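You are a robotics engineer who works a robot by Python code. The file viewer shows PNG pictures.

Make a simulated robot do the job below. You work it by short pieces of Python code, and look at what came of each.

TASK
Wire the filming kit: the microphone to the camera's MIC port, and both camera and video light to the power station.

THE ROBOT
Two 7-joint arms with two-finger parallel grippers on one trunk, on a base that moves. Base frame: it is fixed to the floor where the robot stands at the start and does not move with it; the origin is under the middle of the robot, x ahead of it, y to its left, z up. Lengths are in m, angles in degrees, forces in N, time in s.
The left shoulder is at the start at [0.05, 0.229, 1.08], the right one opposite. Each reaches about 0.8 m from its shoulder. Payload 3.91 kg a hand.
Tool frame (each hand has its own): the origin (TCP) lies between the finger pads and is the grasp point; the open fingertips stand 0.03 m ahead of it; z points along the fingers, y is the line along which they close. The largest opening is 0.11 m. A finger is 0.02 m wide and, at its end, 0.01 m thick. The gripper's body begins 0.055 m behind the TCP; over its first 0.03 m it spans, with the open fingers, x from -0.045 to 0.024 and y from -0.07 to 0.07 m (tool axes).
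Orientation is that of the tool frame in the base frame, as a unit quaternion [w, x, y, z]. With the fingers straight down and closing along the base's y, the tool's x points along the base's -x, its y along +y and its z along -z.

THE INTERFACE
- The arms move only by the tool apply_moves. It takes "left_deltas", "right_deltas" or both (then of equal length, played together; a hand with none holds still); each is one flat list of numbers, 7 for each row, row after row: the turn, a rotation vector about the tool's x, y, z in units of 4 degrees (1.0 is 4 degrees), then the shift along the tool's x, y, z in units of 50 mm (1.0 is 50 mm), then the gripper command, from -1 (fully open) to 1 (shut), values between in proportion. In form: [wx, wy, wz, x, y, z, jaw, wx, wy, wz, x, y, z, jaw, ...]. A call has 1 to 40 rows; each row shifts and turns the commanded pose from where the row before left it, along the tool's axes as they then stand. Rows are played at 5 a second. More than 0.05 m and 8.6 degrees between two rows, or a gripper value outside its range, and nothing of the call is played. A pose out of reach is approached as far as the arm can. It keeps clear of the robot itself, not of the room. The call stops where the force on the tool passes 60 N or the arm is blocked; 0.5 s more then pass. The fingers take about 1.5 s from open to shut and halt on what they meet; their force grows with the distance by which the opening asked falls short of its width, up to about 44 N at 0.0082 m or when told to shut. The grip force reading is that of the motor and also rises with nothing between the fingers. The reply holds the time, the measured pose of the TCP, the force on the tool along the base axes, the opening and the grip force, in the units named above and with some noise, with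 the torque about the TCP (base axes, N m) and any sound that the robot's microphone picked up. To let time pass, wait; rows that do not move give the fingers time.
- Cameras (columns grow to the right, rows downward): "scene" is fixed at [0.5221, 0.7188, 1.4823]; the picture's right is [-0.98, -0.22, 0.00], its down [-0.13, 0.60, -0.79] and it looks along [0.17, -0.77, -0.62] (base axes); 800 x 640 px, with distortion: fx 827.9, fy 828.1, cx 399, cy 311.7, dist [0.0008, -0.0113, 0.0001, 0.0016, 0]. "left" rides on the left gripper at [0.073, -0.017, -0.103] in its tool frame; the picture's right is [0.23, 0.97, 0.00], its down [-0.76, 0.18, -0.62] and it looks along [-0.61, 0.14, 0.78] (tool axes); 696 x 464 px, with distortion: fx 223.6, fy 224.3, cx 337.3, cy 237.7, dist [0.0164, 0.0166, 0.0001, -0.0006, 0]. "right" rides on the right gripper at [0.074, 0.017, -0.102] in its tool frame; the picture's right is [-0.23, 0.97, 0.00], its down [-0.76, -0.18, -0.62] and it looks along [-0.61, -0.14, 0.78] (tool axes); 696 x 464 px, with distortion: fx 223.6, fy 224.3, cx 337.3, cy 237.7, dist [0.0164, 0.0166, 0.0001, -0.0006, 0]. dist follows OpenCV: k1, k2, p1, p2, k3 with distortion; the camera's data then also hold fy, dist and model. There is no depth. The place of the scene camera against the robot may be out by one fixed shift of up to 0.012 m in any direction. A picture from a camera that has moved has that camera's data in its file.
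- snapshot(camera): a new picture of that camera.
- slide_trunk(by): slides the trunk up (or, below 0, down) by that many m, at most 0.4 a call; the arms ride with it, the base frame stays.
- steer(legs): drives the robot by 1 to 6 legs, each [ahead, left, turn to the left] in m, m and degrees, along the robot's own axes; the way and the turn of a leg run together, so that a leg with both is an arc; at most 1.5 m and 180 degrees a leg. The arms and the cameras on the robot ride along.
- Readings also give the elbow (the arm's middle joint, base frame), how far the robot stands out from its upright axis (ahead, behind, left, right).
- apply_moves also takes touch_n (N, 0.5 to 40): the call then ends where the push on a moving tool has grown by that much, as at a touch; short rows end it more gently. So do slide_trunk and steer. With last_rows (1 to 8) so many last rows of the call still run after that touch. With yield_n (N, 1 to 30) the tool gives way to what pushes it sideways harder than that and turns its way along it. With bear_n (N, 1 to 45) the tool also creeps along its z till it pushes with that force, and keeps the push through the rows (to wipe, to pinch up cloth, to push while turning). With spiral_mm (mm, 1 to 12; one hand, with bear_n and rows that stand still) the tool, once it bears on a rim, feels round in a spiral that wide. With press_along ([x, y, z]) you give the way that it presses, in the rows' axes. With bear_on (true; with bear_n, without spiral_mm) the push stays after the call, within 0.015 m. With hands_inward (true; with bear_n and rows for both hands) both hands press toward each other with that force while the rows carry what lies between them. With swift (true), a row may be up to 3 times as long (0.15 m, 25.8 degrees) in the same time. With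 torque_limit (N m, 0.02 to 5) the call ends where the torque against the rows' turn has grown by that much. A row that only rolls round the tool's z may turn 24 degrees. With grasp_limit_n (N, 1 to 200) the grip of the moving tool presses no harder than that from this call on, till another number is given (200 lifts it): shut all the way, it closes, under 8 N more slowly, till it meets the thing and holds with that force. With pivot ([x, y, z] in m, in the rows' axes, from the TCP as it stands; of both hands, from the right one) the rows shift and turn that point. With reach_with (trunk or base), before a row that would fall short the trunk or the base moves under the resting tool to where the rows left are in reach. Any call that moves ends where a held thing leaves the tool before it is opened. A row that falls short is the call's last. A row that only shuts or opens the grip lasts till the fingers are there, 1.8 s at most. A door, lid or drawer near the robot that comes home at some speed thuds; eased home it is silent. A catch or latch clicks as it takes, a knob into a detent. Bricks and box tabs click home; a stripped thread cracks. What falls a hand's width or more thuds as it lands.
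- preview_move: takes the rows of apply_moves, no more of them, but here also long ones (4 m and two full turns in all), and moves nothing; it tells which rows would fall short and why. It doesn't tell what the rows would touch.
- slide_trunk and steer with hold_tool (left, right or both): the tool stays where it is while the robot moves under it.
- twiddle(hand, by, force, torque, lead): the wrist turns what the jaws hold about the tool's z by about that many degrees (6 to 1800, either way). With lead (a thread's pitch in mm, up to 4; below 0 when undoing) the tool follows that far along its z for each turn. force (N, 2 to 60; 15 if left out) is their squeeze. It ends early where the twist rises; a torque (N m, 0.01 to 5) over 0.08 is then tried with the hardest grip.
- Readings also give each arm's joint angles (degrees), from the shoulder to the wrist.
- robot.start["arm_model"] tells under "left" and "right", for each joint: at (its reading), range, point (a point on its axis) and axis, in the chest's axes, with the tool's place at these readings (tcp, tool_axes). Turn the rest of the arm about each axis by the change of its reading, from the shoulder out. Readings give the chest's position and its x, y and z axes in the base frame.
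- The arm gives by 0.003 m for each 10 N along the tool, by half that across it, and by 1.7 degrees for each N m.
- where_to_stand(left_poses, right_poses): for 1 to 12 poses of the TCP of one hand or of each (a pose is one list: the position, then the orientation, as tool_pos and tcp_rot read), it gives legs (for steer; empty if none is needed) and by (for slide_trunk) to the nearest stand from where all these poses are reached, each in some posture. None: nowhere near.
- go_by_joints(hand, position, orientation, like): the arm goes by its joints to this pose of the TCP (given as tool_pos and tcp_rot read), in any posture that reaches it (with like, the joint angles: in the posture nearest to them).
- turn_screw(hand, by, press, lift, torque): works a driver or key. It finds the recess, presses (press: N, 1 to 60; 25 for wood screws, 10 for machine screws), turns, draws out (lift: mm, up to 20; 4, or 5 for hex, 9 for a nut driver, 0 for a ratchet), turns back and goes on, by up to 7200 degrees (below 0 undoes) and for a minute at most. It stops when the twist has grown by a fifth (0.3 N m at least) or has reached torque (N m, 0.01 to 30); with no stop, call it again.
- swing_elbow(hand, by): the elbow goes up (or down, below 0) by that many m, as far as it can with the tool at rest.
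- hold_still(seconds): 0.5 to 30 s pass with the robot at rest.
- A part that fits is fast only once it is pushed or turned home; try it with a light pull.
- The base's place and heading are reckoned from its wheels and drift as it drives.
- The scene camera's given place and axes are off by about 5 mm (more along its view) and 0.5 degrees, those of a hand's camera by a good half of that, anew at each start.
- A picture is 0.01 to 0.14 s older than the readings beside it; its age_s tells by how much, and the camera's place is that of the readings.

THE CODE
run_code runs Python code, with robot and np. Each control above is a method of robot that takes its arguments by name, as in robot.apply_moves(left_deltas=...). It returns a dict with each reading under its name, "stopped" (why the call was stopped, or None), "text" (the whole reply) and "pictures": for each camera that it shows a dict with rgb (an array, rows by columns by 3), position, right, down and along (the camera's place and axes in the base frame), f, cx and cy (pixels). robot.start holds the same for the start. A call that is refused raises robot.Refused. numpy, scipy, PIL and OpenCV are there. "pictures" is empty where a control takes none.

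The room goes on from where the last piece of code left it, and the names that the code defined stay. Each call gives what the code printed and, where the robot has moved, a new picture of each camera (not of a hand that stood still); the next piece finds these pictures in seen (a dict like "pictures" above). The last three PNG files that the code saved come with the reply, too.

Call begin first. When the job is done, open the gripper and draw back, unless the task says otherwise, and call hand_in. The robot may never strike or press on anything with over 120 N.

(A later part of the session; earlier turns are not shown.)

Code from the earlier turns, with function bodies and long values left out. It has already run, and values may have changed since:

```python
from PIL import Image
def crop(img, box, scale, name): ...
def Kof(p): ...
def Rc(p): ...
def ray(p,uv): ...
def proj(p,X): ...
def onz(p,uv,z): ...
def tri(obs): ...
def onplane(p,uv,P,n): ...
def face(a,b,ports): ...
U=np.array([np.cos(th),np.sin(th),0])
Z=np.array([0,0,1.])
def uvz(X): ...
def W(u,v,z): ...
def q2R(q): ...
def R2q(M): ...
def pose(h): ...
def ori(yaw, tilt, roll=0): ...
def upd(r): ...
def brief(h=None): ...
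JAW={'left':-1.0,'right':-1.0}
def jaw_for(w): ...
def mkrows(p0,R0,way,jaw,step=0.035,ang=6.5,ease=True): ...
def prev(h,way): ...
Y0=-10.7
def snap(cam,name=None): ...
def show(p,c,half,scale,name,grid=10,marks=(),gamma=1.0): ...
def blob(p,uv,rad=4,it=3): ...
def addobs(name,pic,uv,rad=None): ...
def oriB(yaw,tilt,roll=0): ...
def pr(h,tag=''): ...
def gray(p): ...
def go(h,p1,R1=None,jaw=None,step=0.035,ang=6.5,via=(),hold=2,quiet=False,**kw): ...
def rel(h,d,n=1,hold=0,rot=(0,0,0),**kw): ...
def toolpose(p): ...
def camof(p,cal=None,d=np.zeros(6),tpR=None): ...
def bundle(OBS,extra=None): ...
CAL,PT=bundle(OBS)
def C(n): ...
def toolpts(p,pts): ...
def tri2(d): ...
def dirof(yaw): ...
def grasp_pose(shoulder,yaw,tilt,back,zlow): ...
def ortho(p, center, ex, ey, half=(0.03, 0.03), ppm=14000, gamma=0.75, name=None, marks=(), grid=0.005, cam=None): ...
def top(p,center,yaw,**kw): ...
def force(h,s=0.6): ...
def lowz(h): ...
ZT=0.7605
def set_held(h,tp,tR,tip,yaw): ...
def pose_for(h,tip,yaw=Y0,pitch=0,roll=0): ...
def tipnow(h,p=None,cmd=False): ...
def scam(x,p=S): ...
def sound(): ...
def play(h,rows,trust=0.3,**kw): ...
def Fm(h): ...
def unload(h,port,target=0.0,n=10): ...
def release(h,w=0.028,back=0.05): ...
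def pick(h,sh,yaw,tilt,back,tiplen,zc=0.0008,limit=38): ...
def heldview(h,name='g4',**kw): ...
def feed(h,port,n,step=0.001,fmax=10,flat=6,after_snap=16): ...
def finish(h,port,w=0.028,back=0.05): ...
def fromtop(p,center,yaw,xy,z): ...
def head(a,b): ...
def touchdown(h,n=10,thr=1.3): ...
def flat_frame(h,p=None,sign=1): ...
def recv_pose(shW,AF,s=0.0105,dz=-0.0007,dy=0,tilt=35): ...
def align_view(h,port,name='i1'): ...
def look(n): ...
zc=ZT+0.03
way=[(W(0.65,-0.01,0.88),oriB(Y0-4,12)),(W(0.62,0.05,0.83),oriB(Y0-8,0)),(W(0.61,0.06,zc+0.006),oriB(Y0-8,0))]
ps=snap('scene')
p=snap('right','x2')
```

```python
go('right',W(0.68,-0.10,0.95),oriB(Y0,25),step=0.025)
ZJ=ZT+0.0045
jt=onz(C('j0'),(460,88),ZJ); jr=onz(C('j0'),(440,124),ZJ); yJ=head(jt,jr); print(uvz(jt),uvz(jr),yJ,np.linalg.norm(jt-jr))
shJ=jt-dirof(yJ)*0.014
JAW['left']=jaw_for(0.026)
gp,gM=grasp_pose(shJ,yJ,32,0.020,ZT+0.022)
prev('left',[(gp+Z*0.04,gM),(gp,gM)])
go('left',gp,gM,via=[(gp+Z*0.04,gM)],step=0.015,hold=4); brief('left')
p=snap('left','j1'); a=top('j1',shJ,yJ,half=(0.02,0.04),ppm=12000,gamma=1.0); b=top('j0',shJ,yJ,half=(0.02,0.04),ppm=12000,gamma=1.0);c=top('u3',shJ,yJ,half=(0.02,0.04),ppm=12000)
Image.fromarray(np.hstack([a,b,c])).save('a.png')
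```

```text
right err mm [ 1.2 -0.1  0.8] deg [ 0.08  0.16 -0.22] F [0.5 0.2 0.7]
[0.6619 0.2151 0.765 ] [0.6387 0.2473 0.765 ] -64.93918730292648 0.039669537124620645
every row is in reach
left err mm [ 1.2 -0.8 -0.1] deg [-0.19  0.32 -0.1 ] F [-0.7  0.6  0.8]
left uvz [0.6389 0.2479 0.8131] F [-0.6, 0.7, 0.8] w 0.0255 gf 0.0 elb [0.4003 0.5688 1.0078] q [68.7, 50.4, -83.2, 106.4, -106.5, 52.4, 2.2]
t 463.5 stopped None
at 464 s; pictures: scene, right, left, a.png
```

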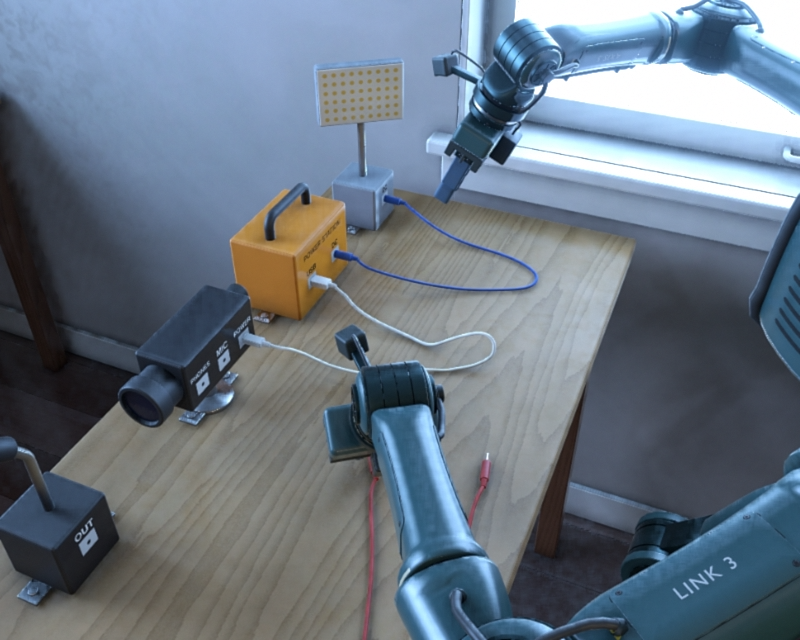

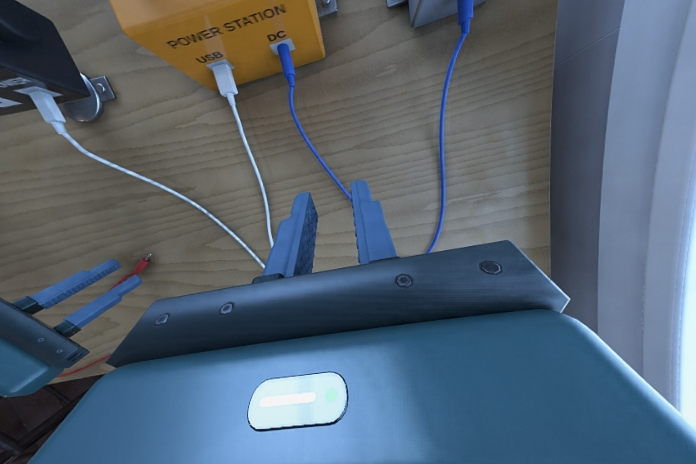

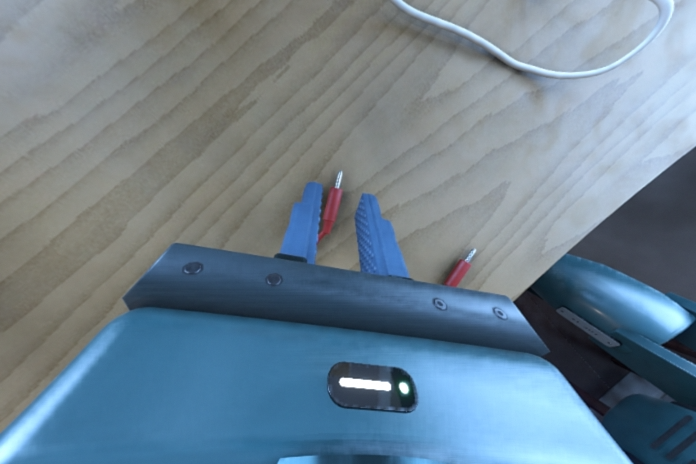

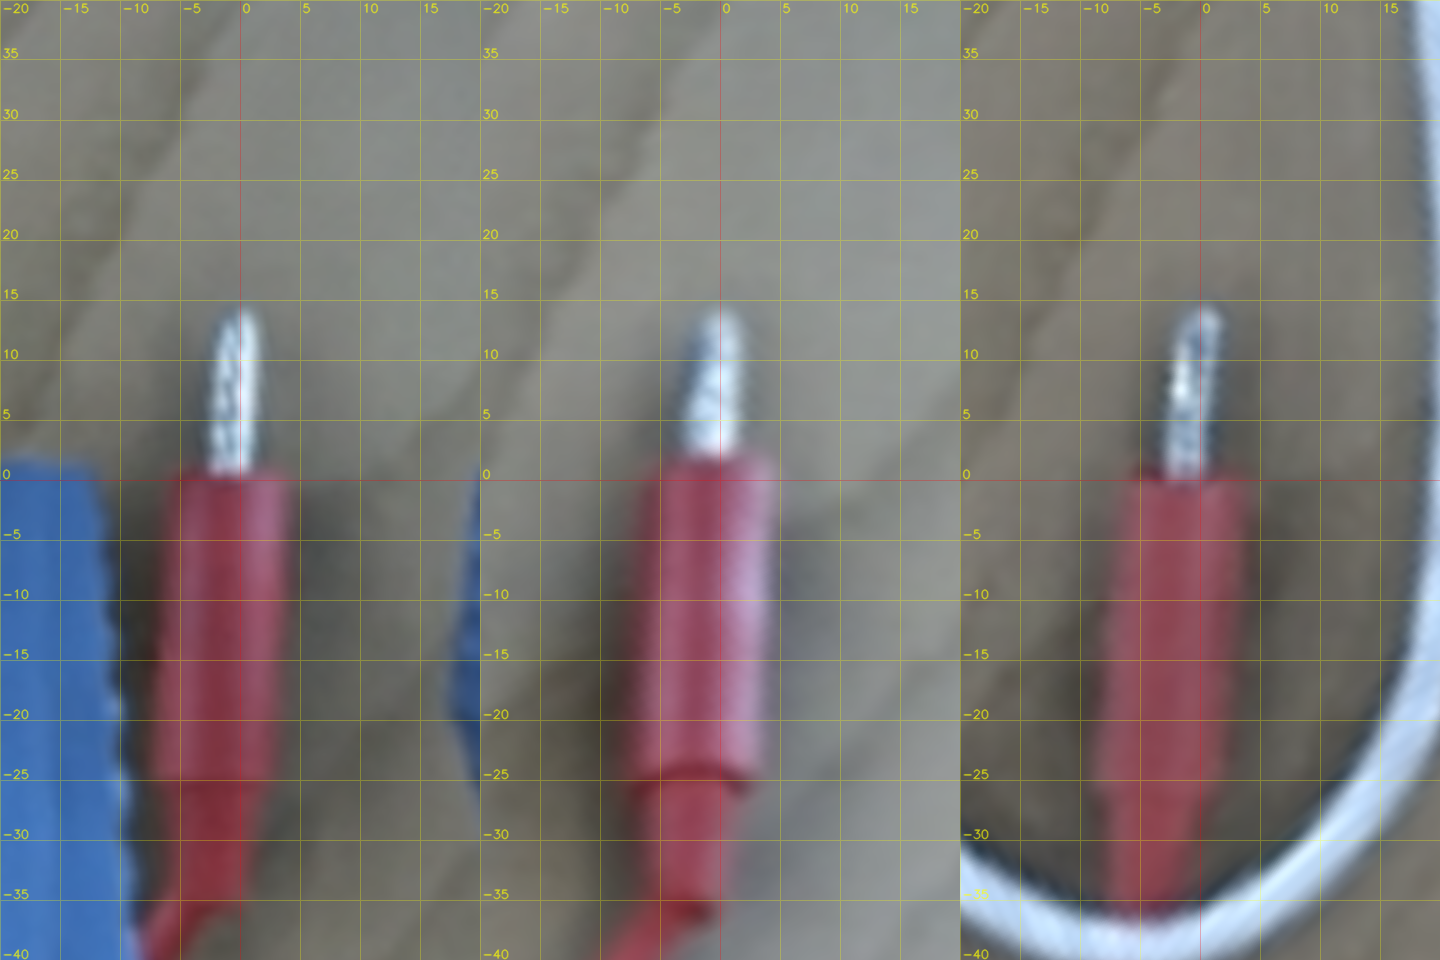

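```python
ZJ=ZT+0.005
a_=fromtop('j1',shJ,yJ,(0.1,14),ZJ); b_=fromtop('j1',shJ,yJ,(-2.4,-25.5),ZJ); sJ=fromtop('j1',shJ,yJ,(-0.8,0.3),ZJ); yJ2=head(a_,b_); print(yJ2)
gp,gM=grasp_pose(sJ,yJ2,35,0.020,ZT+0.016); go('left',gp,gM,step=0.005)
pick('left',sJ,yJ2,35,0.020,0.014,zc=0.0007,limit=200)
b=heldview('left',half=(0.02,0.03),ppm=14000,gamma=1.0,name='b.png')
port=PT['mout']
way=[pose_for('left',W(0.72,0.35,0.815),yaw=-35),pose_for('left',port-U*0.04+Z*0.005),pose_for('left',port-U*0.03+Z*0.002,roll=10),pose_for('left',port-U*0.006+Z*0.0005,roll=10)]
prev('left',way+[pose_for('left',port+U*0.022,roll=10)])
go('left',*way[-1],via=way[:-1],step=0.01,ang=4,hold=4); brief('left')
align_view('left',port)
```

```text
-68.56067200704378
left err mm [-1.3 -0.6  0.3] deg [ 0.19 -0.16  0.15] F [-1.2 -0.6 -0.4]
left err mm [ 1.3  0.2 -0.1] deg [ 0.08 -0.08  0.21] F [ 0.3  0.1 -1.1]
left err mm [0.1 0.1 1.1] deg [-0.27  0.07 -0.2 ] F [ 0.4  0.1 -1. ]
low 762.3 cmd 761.5
left uvz [0.6392 0.2515 0.7925] F [0.7, -0.2, 0.3] w 0.0084 gf 43.9 elb [0.3899 0.5718 0.9985] q [65.4, 51.3, -83.3, 104.1, -104.2, 46.5, -6.3]
t 469.7 stopped None
tip in tool [19.7327 -0.1949 46.5663] low 761.9
left uvz [0.6386 0.2516 0.832 ] F [-0.1, 0.1, -0.2] w 0.0084 gf 44.2 elb [0.3919 0.5776 1.0112] q [68.8, 52.7, -81.1, 107.2, -101.6, 51.0, -5.0]
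t 471.6 stopped None
every row is in reach
left err mm [ 0.5  0.1 -0.7] deg [ 0.06  0.06 -0.13] F [-0.4  0.   0.5]
left uvz [0.7996 0.4632 0.8268] F [-0.4, 0.1, 0.5] w 0.0083 gf 44.2 elb [0.4169 0.5547 1.019 ] q [72.7, 47.1, -80.8, 74.3, -127.5, 57.3, 33.1]
t 479.1 stopped None
tip-port [-6.2  0.3 -0.3] cmd [-5.8 -0.   0.3]
at 479 s; pictures: scene, left, a.png
```

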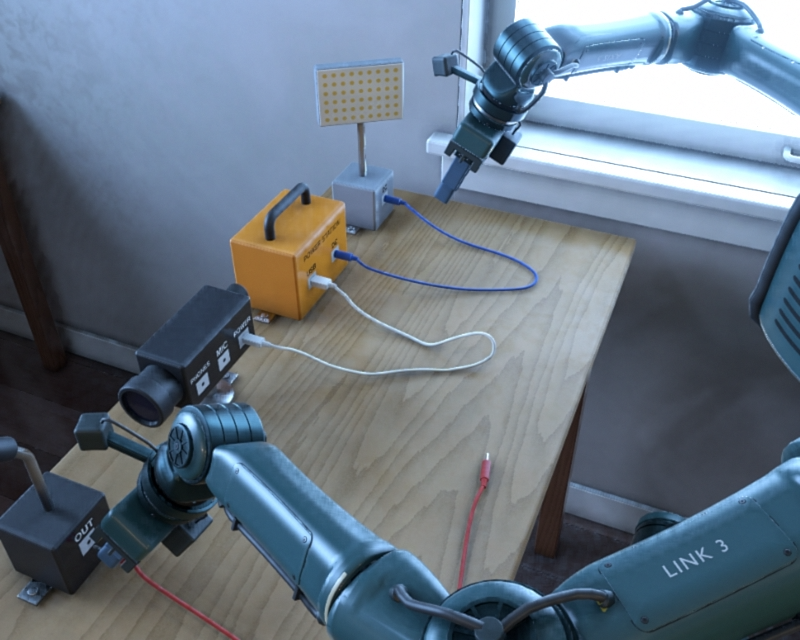

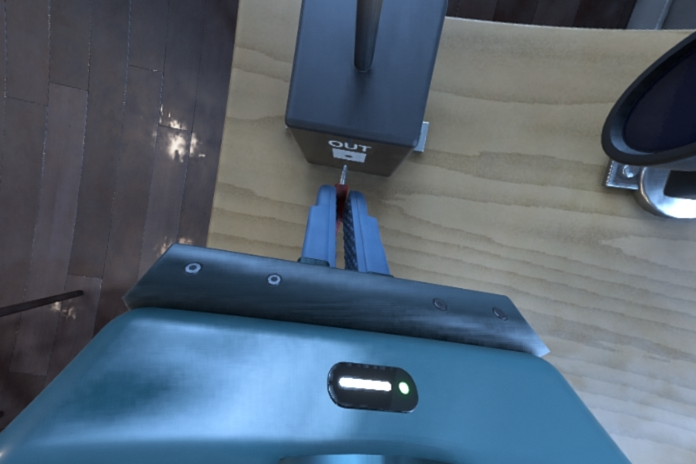

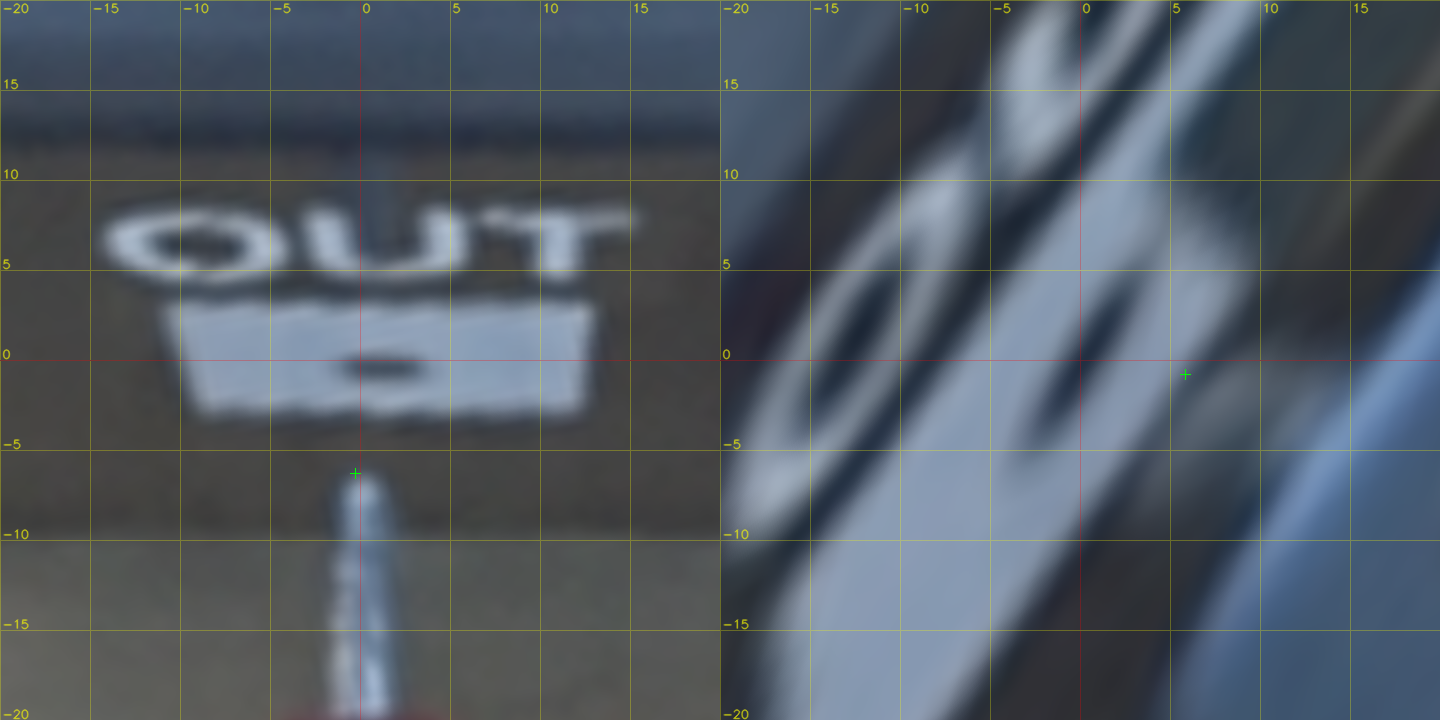

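```python
rel('left',(0.003,-0.001,0.0009),n=3,hold=4,trust=0)
align_view('left',port,'i2')
```

```text
tip-port [-3.  -1.   1.4] cmd [-2.8 -1.   1.2]
at 481 s; pictures: scene, a.png
```

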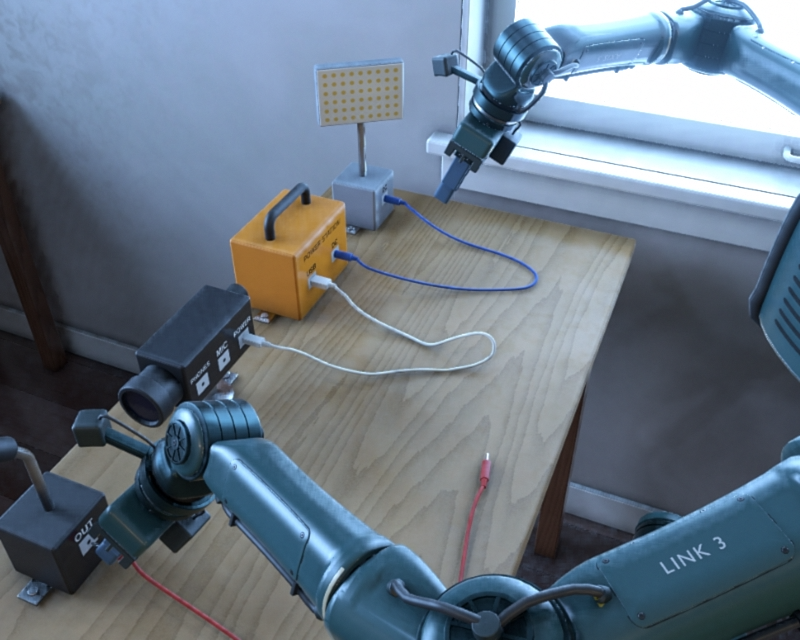

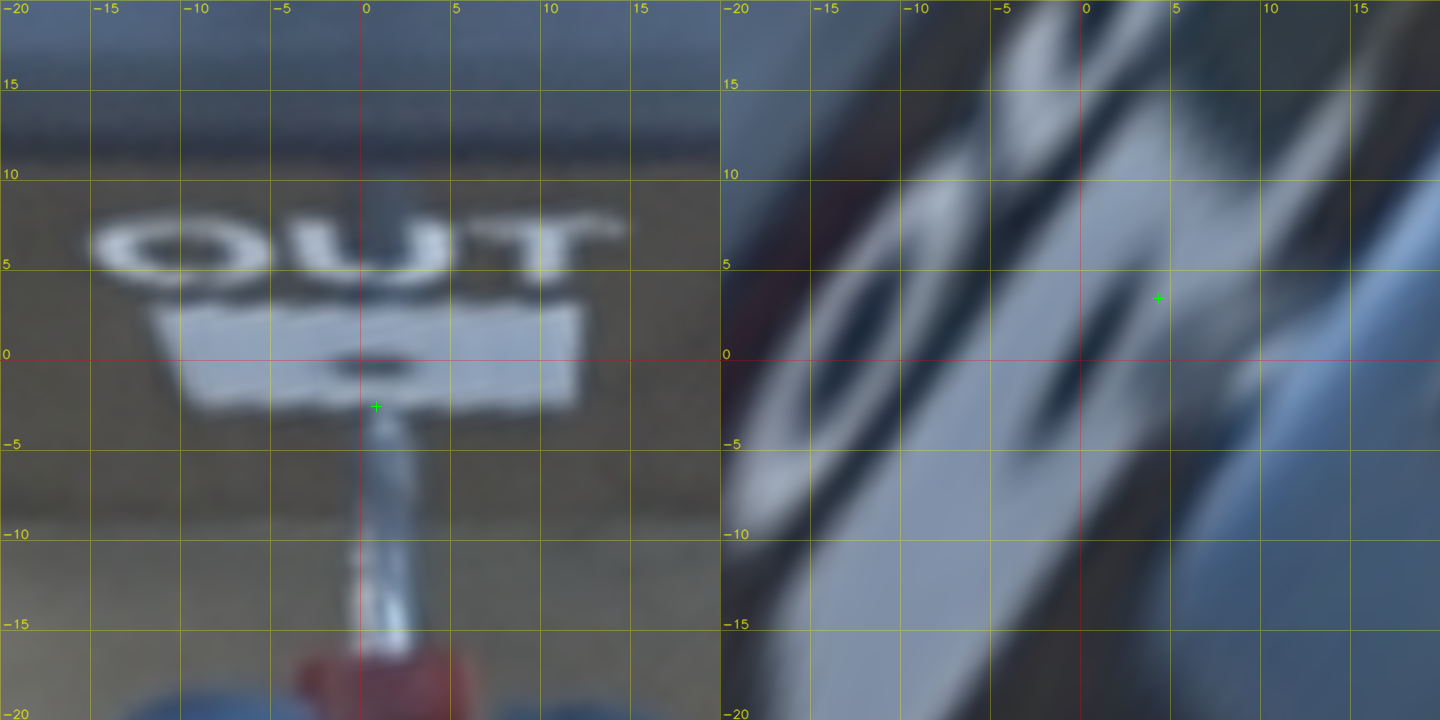

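```python
rel('left',(0.001,0.0005,0.0),n=1,hold=2,trust=0)
print(feed('left',port,30,fmax=22,after_snap=17))
p=snap('left','i5'); b=top('i5',port,Y0,half=(0.02,0.02),ppm=18000,marks=[tipnow('left',p)],name='a.png');
```

```text
cmd [-0.8 -0.5  1.2] read [-0.7 -1.   1.1] F [ 0.7  1.2 -0.4] T [-0.03 -0.03  0.01]
cmd [ 0.2 -0.5  1.2] read [-0.1  0.2  0.8] F [-0.8  0.  -0.2] T [-0.02 -0.04 -0.02]
cmd [ 1.2 -0.5  1.2] read [ 0.8 -0.4 -0.2] F [-1.5 -0.4  0.5] T [ 0.    0.03 -0.02]
cmd [ 2.2 -0.5  1.2] read [ 1.4 -0.6  0.4] F [-2.9 -0.   0.5] T [0.01 0.06 0.03]
cmd [ 3.2 -0.5  1.2] read [ 2.6 -0.6  2.3] F [-1.9  0.2  0.8] T [ 0.   -0.02  0.05]
cmd [ 4.2 -0.5  1.2] read [ 2.9 -0.5  2.2] F [-2.4 -0.1  1.6] T [ 0.02 -0.03 -0.02]
cmd [ 5.2 -0.5  1.2] read [ 3.5 -0.6  1.7] F [-3.3 -1.4  2.5] T [-0.06  0.01 -0.06]
cmd [ 6.2 -0.5  1.2] read [ 6.4 -0.1  1.9] F [-2.4 -0.8  2.2] T [-0.03 -0.02  0.01]
cmd [ 7.2 -0.5  1.2] read [ 6.4 -0.1  1.9] F [-2.8 -0.1  1.9] T [ 0.   -0.01  0.06]
cmd [ 8.2 -0.5  1.2] read [7.8 0.1 1.3] F [-4.9 -0.5  2.4] T [ 0.    0.04 -0.01]
cmd [ 9.2 -0.5  1.2] read [8.2 0.2 1.3] F [-5.6 -0.4  3.1] T [-0.01  0.02  0.03]
cmd [10.2 -0.5  1.2] read [8.5 0.3 1.6] F [-7.3 -1.   2.5] T [0.01 0.07 0.  ]
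cmd [11.2 -0.5  1.2] read [8.8 0.2 1.5] F [-7.  -1.3  3.2] T [-0.02  0.09 -0.01]
cmd [12.2 -0.5  1.2] read [ 8.4 -0.1  1.5] F [-10.9   0.1   2.9] T [-0.    0.18  0.03]
cmd [13.2 -0.5  1.2] read [ 8.7 -0.1  1.5] F [-11.3  -0.3   2.8] T [0.02 0.16 0.02]
cmd [14.2 -0.5  1.2] read [ 8.9 -0.1  1.5] F [-12.2   0.2   3.1] T [-0.01  0.17  0.06]
cmd [15.2 -0.5  1.2] read [12.1  0.6  1.8] F [-9.2 -1.1  1.6] T [0.02 0.14 0.02]
   SOUND ['heard: snap']
cmd [16.2 -0.5  1.2] read [12.4  1.1  0.9] F [-8.2 -0.8  1.9] T [-0.06  0.16  0.01]
cmd [17.2 -0.5  1.2] read [13.4 -0.2  1.1] F [-9.4 -2.   2.6] T [-0.02  0.14 -0.01]
cmd [18.2 -0.5  1.2] read [13.7 -0.   0.9] F [-10.9  -0.5   3. ] T [-0.02  0.18  0.04]
cmd [19.2 -0.5  1.2] read [13.8 -0.   0.9] F [-14.9  -0.9   3.1] T [-0.01  0.22  0.04]
cmd [20.2 -0.5  1.2] read [14.1 -0.1  0.2] F [-16.5  -1.6   3.8] T [0.   0.32 0.06]
cmd [21.2 -0.5  1.2] read [14.2 -0.1  0.2] F [-20.9  -0.6   3.8] T [-0.01  0.43  0.08]
True
at 502 s; pictures: scene, left, a.png
```

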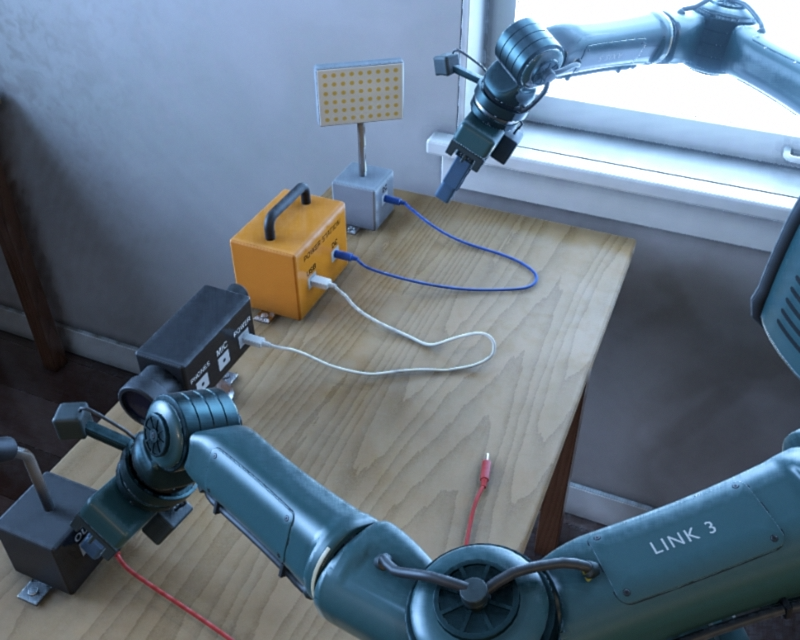

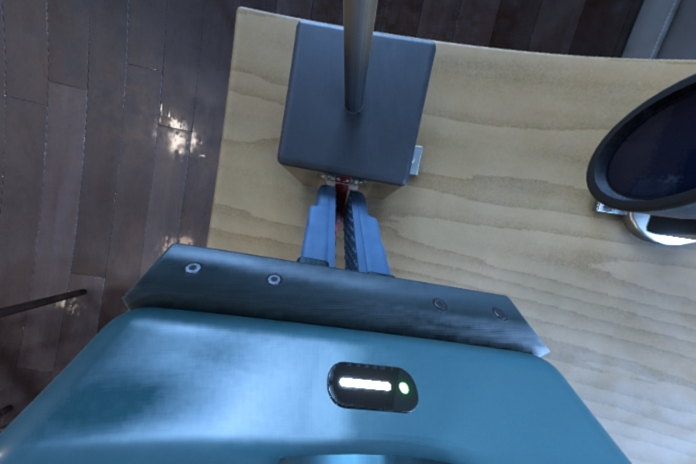

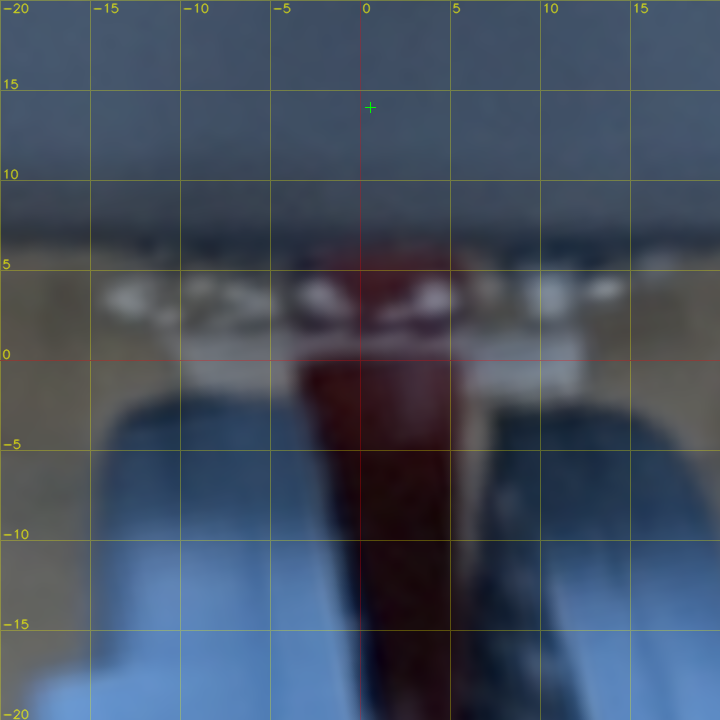

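```python
finish('left',port,w=0.028,back=0.06)
p=snap('left','k0'); show(p,(340,170),(100,90),4,'a.png',grid=20)
rel('left',(0,0,0.03),n=4,hold=2)
jt=onz(C('j0'),(523,178),ZJ); jr=onz(C('j0'),(501,196),ZJ); yJ=head(jt,jr); print(uvz(jt),uvz(jr),yJ,np.linalg.norm(jt-jr))
shJ=jt-dirof(yJ)*0.014
gp,gM=grasp_pose(shJ,yJ,35,0.020,ZT+0.022)
via=[(W(0.64,0.33,0.90),oriB(-45,35)),(gp+Z*0.05,gM)]
prev('left',via+[(gp,gM)])
```

```text
read [14.2 -0.1  0.1] F [-13.5  -0.6   3.5]
read [14.2 -0.1  0.3] F [-7.8 -0.7  3.3]
read [13.7  0.   2.3] F [-3.  -0.2  2.1]
read [13.6  0.1  2.2] F [ 0.6 -0.9  2.8]
pull
read [13.4  0.1  2.3] F [3.5 0.4 1.5]
read [13.5  0.   2.3] F [2.9 0.8 2.5]
back
read [13.5  0.1  2.3] F [ 0.4 -0.6  2.6]
read [13.5 -0.   2.3] F [0.5 0.2 2.3]
read [13.6 -0.   2.3] F [-2.8 -1.2  2. ]
opened 0.0285 [-0.5  0.2  0. ]
left err mm [ 2.1 -1.2  1.4] deg [0. 0. 0.] F [-0.1 -0.5 -0.1]
a.png origin (240, 80) scale 4
[0.534  0.1736 0.7655] [0.5261 0.2048 0.7655] -86.54879745951239 0.032246801944451786
every row is in reach
at 517 s; pictures: scene, left, a.png
```

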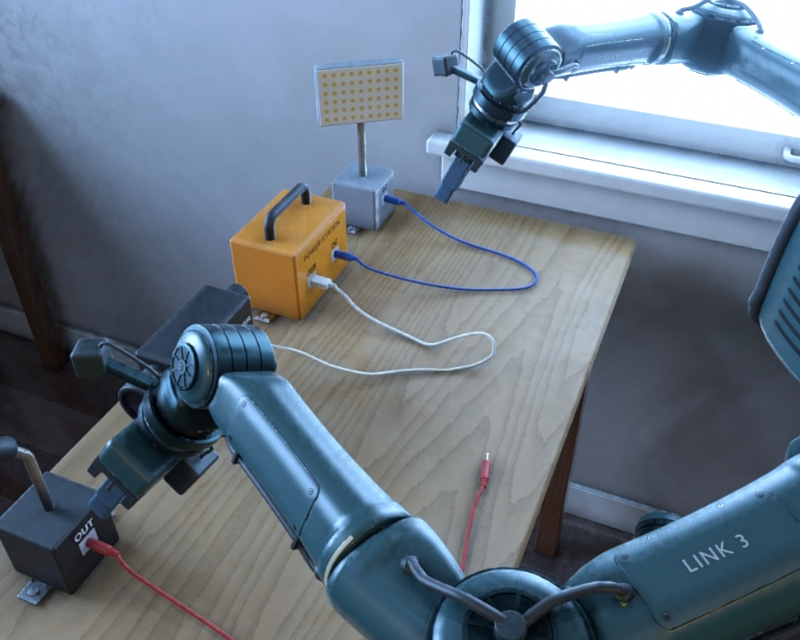

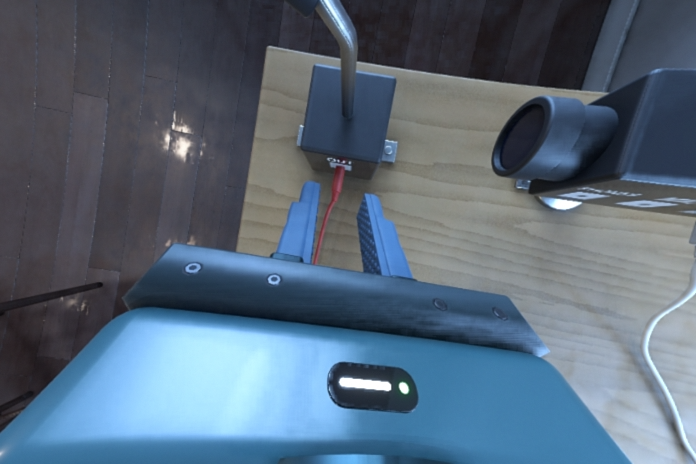

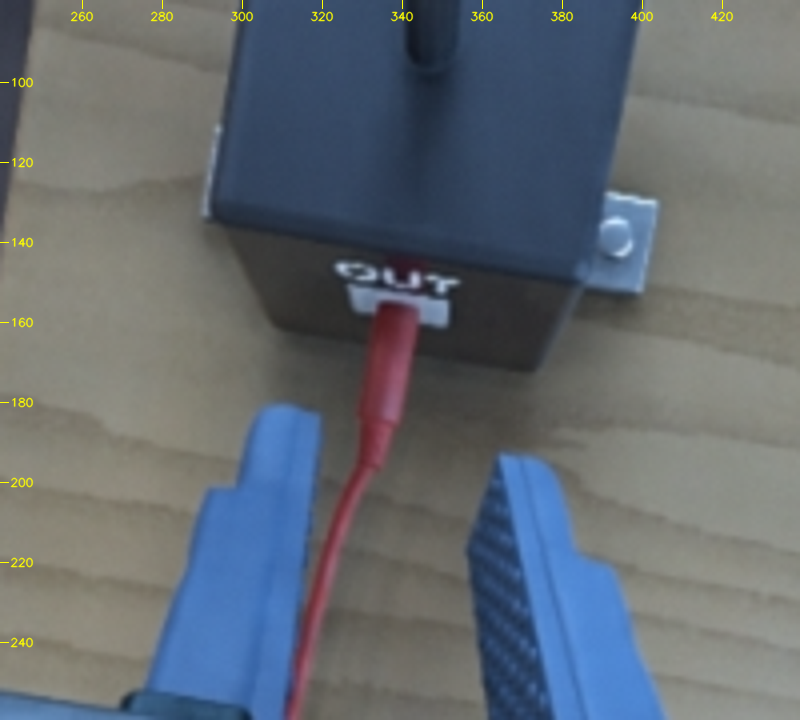

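```python
JAW['left']=jaw_for(0.026)
go('left',gp,gM,via=via,step=0.018,ang=5,hold=4); brief('left')
p=snap('left','j1'); top('j1',shJ,yJ,half=(0.025,0.045),ppm=11000,gamma=1.0,name='a.png');
```

```text
left err mm [1.1 0.2 1.2] deg [ 0.18 -0.    0.03] F [ 0.1  0.1 -0.1]
left uvz [0.5245 0.2154 0.814 ] F [0.1, 0.1, -0.1] w 0.0256 gf 0.0 elb [0.3682 0.5899 1.0062] q [64.4, 56.5, -84.7, 123.9, -104.8, 50.1, -10.3]
t 522.9 stopped None
at 523 s; pictures: scene, left, a.png
```

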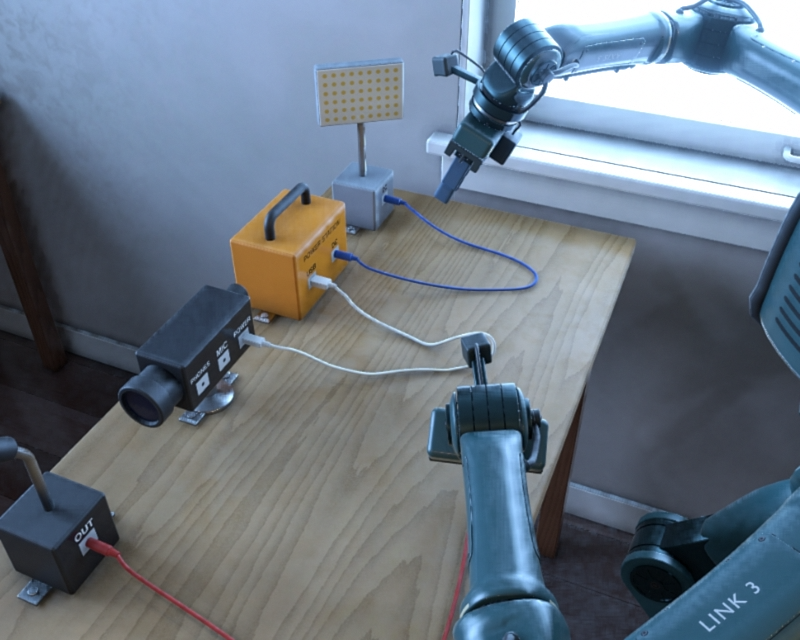

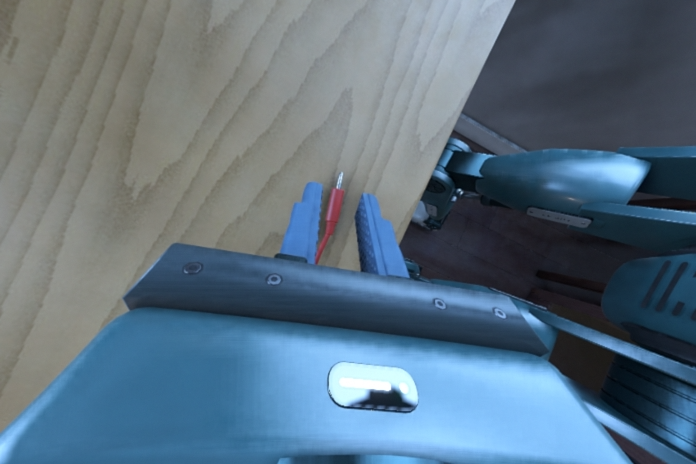

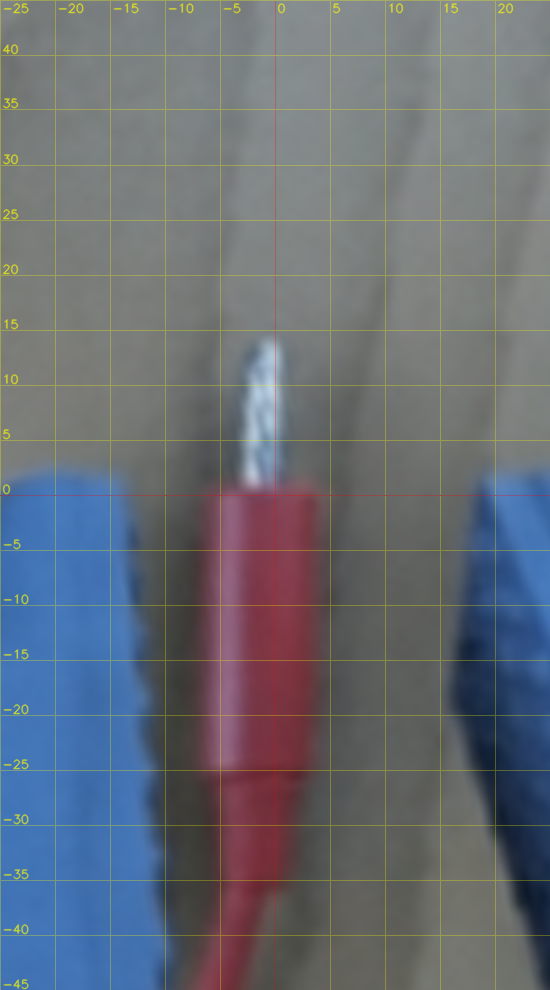

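```python
a_=fromtop('j1',shJ,yJ,(-0.9,14),ZJ); b_=fromtop('j1',shJ,yJ,(-1.8,-25.5),ZJ); sJ=fromtop('j1',shJ,yJ,(-1.3,0.4),ZJ); yJ2=head(a_,b_); print(yJ2)
pick('left',sJ,yJ2,35,0.020,0.014,zc=0.0006,limit=200)
b=heldview('left',half=(0.02,0.03),ppm=14000,gamma=1.0,name='b.png')
port=PT['cmic']
way=[pose_for('left',W(0.62,0.22,0.83),yaw=-55),pose_for('left',W(0.73,0.235,0.84),yaw=-20),pose_for('left',port-U*0.035+Z*0.003),pose_for('left',port-U*0.006+Z*0.001)]
prev('left',way+[pose_for('left',port+U*0.022)])
go('left',*way[-1],via=way[:-1],step=0.01,ang=4,hold=4); brief('left')
align_view('left',port)
```

```text
-87.85404507598955
left err mm [-0.8  0.7  0.8] deg [ 0.1  -0.06  0.34] F [ 0.1 -0.1 -0.5]
left err mm [0.5 1.  0.7] deg [-0.26  0.34  0.04] F [ 0.   0.4 -0.6]
low 761.8 cmd 761.3
left uvz [0.526  0.2162 0.7921] F [0.9, 0.4, 0.0] w 0.0086 gf 44.0 elb [0.3676 0.5855 0.9959] q [62.0, 55.7, -85.7, 121.3, -104.8, 47.7, -14.1]
t 528.4 stopped None
tip in tool [20.3454 -0.1687 46.5379] low 761.5
left uvz [0.5265 0.215  0.8318] F [1.0, 0.1, 0.3] w 0.0086 gf 43.9 elb [0.3679 0.5938 1.0091] q [65.8, 57.0, -82.6, 124.5, -100.5, 52.1, -12.6]
t 530.3 stopped None
every row is in reach
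left err mm [ 0.  -0.9  0.4] deg [ 0.14 -0.08 -0.34] F [ 0.2 -0.2  0.2]
left uvz [0.7979 0.216  0.8612] F [0.2, -0.2, 0.2] w 0.0086 gf 44.0 elb [0.4848 0.44   1.005 ] q [74.4, 21.8, -77.4, 74.7, -133.9, 70.6, 55.1]
t 537.4 stopped None
tip-port [-6.4 -0.8  1.3] cmd [-6.  -0.3  1.1]
at 537 s; pictures: scene, left, a.png
```

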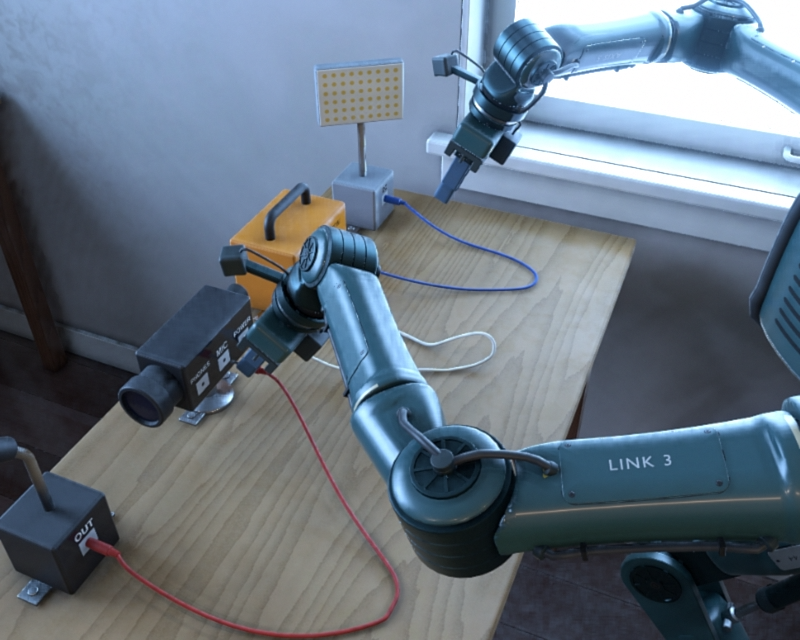

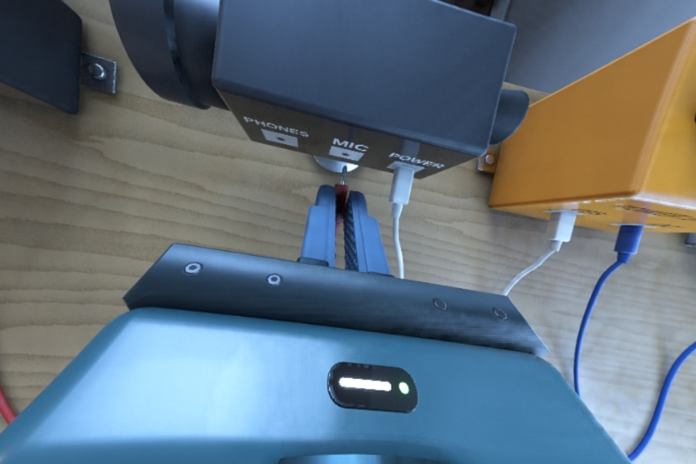

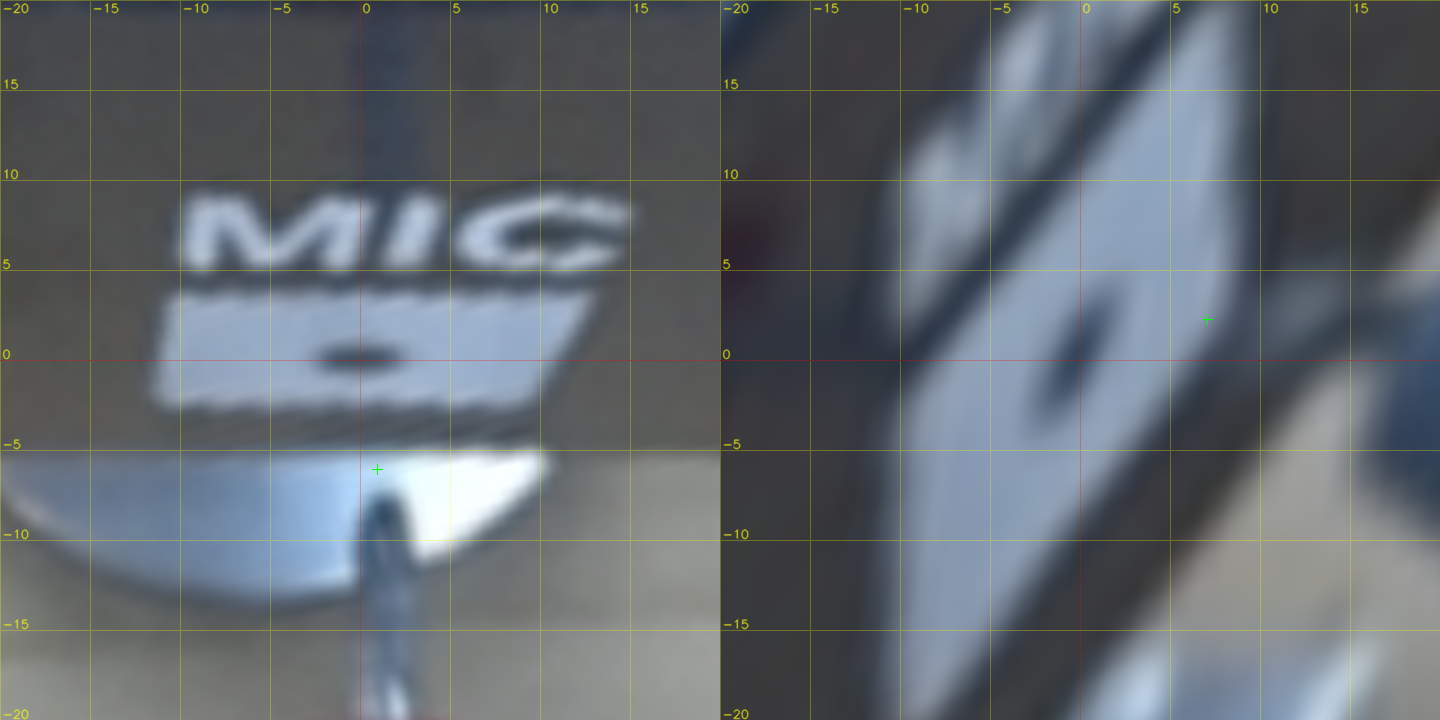

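```python
rel('left',(0.0035,0.0012,0.0003),n=3,hold=4,trust=0)
align_view('left',port,'i2')
```

```text
tip-port [-2.9  0.2  1.1] cmd [-2.5  0.9  1.4]
at 539 s; pictures: scene, left, a.png
```

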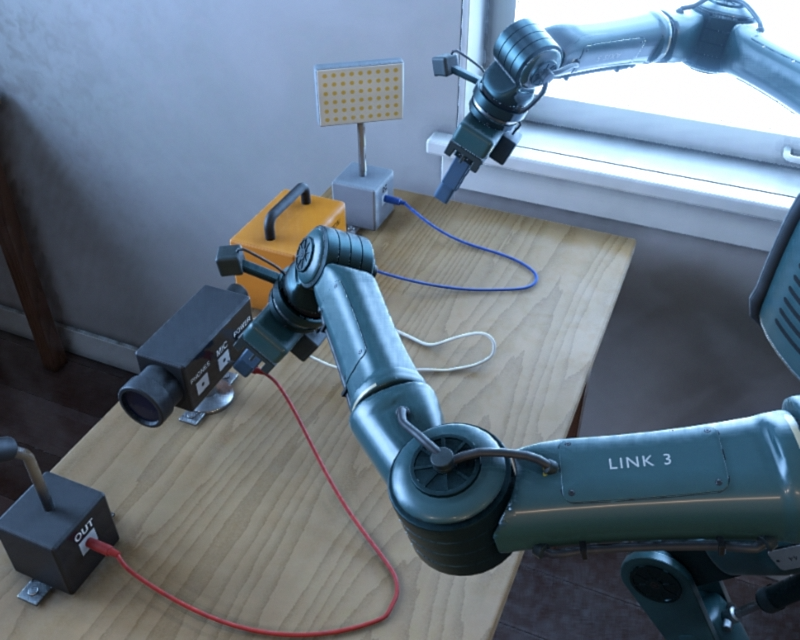

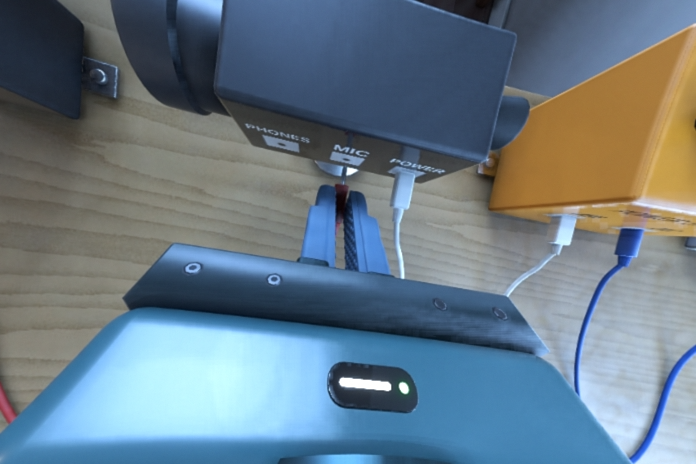

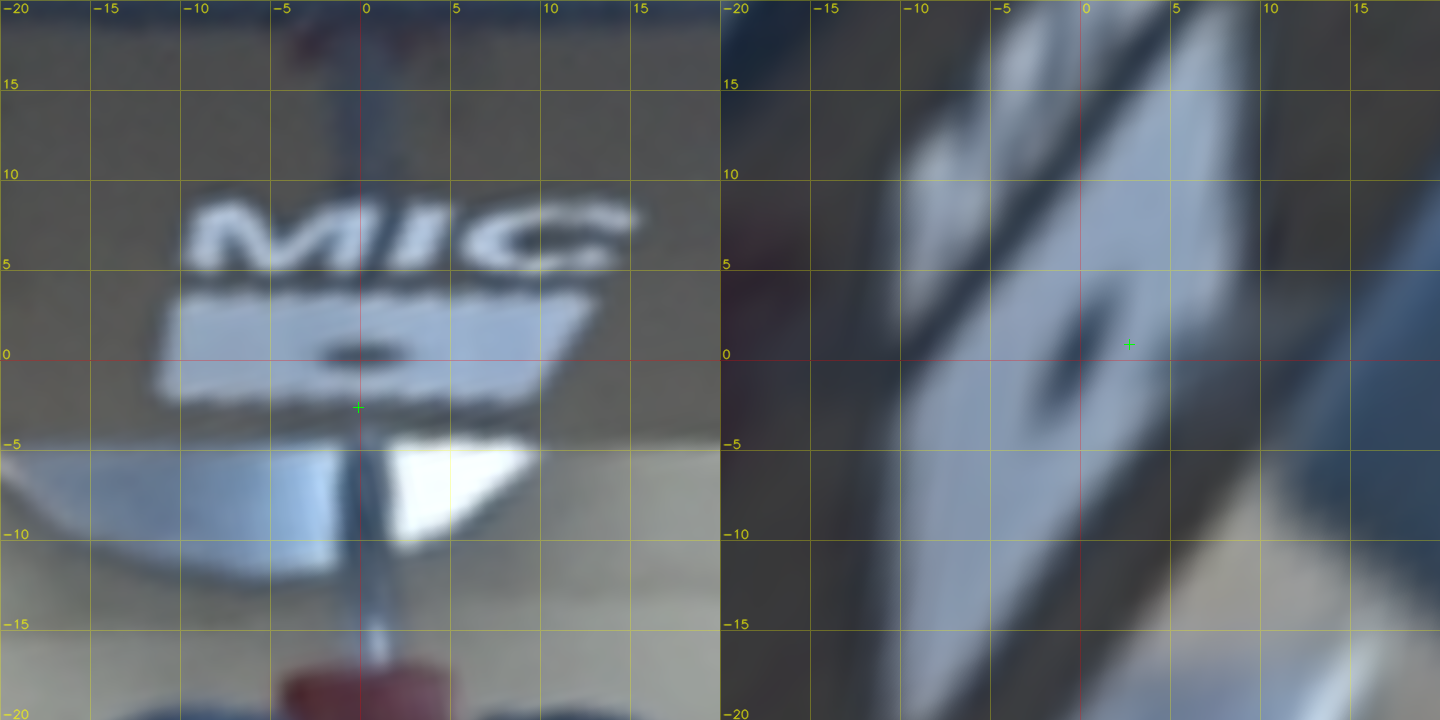

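```python
print(feed('left',port,32,fmax=22,after_snap=17))
p=snap('left','i5'); b=top('i5',port,Y0,half=(0.02,0.02),ppm=18000,marks=[tipnow('left',p)],name='a.png');
```

```text
cmd [-1.5  0.9  1.4] read [-2.2 -0.4  1. ] F [ 0.5  0.4 -0.7] T [ 0.   -0.02  0.02]
cmd [-0.5  0.9  1.4] read [-0.1  0.1  1.5] F [ 0.9  0.1 -0.3] T [-0.    0.01  0.01]
cmd [0.5 0.9 1.4] read [0.9 0.  1.9] F [ 0.6 -0.4  0.3] T [0.01 0.02 0.  ]
cmd [1.5 0.9 1.4] read [1.4 1.  1.3] F [-0.2  0.6  0.3] T [0.01 0.01 0.02]
cmd [2.5 0.9 1.4] read [2.6 1.9 1.8] F [ 0.   0.3 -0.4] T [-0.   -0.03  0.  ]
cmd [3.5 0.9 1.4] read [4.4 0.8 2. ] F [-0.6  0.2 -1. ] T [-0.01  0.09  0.02]
cmd [4.5 0.9 1.4] read [3.7 0.9 0.7] F [-1.3  0.4  0.1] T [0.03 0.05 0.03]
cmd [5.5 0.9 1.4] read [4.5 0.9 1.3] F [-2.7  2.2 -0.2] T [0.02 0.05 0.02]
cmd [6.5 0.9 1.4] read [4.8 0.8 1.1] F [-2.6  1.3 -0.4] T [0.06 0.08 0.06]
cmd [7.5 0.9 1.4] read [6.2 0.6 1.3] F [-3.2  0.5  0.8] T [0.03 0.08 0.04]
cmd [8.5 0.9 1.4] read [8.3 1.1 1.3] F [-3.7  1.1 -0.7] T [0.06 0.11 0.  ]
cmd [9.5 0.9 1.4] read [8.8 1.3 1. ] F [-2.9  1.4 -0.3] T [0.03 0.1  0.  ]
cmd [10.5  0.9  1.4] read [9.3 1.2 1. ] F [-4.5  0.8 -0.2] T [0.04 0.15 0.04]
cmd [11.5  0.9  1.4] read [8.6 0.5 1.7] F [-6.2  0.6  2. ] T [0.03 0.14 0.02]
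cmd [12.5  0.9  1.4] read [8.6 0.7 1.7] F [-8.4  0.4  0.9] T [0.01 0.11 0.03]
cmd [13.5  0.9  1.4] read [9.  0.7 1.8] F [-7.5  1.4  2.3] T [0.06 0.18 0.06]
cmd [14.5  0.9  1.4] read [11.6  0.5  0.5] F [-8.6  0.4  1.9] T [0.   0.19 0.07]
cmd [15.5  0.9  1.4] read [12.   0.4  0.4] F [-10.4   3.1   1.4] T [0.11 0.22 0.11]
cmd [16.5  0.9  1.4] read [12.9  1.2  0.8] F [-6.5  2.2 -1. ] T [0.05 0.14 0.05]
   SOUND ['heard: snap']
cmd [17.5  0.9  1.4] read [12.6  0.4  0.8] F [-8.8  1.2  1.6] T [0.03 0.19 0.03]
cmd [18.5  0.9  1.4] read [15.2 -0.2  2. ] F [-9.1  0.9  0.9] T [0.06 0.18 0.05]
cmd [19.5  0.9  1.4] read [16.  1.  1.] F [-7.9  0.  -0.1] T [0.05 0.21 0.04]
cmd [20.5  0.9  1.4] read [16.   0.9  1. ] F [-11.4   2.2   2.3] T [0.04 0.21 0.06]
cmd [21.5  0.9  1.4] read [16.1  1.1  0.9] F [-14.3   2.1   1.7] T [0.04 0.32 0.09]
cmd [22.5  0.9  1.4] read [16.1  1.   0.8] F [-16.    1.8   2.7] T [0.1  0.34 0.07]
cmd [23.5  0.9  1.4] read [16.2  0.9  0.5] F [-21.2   2.3   0.7] T [0.09 0.5  0.06]
True
at 562 s; pictures: scene, left, a.png
```

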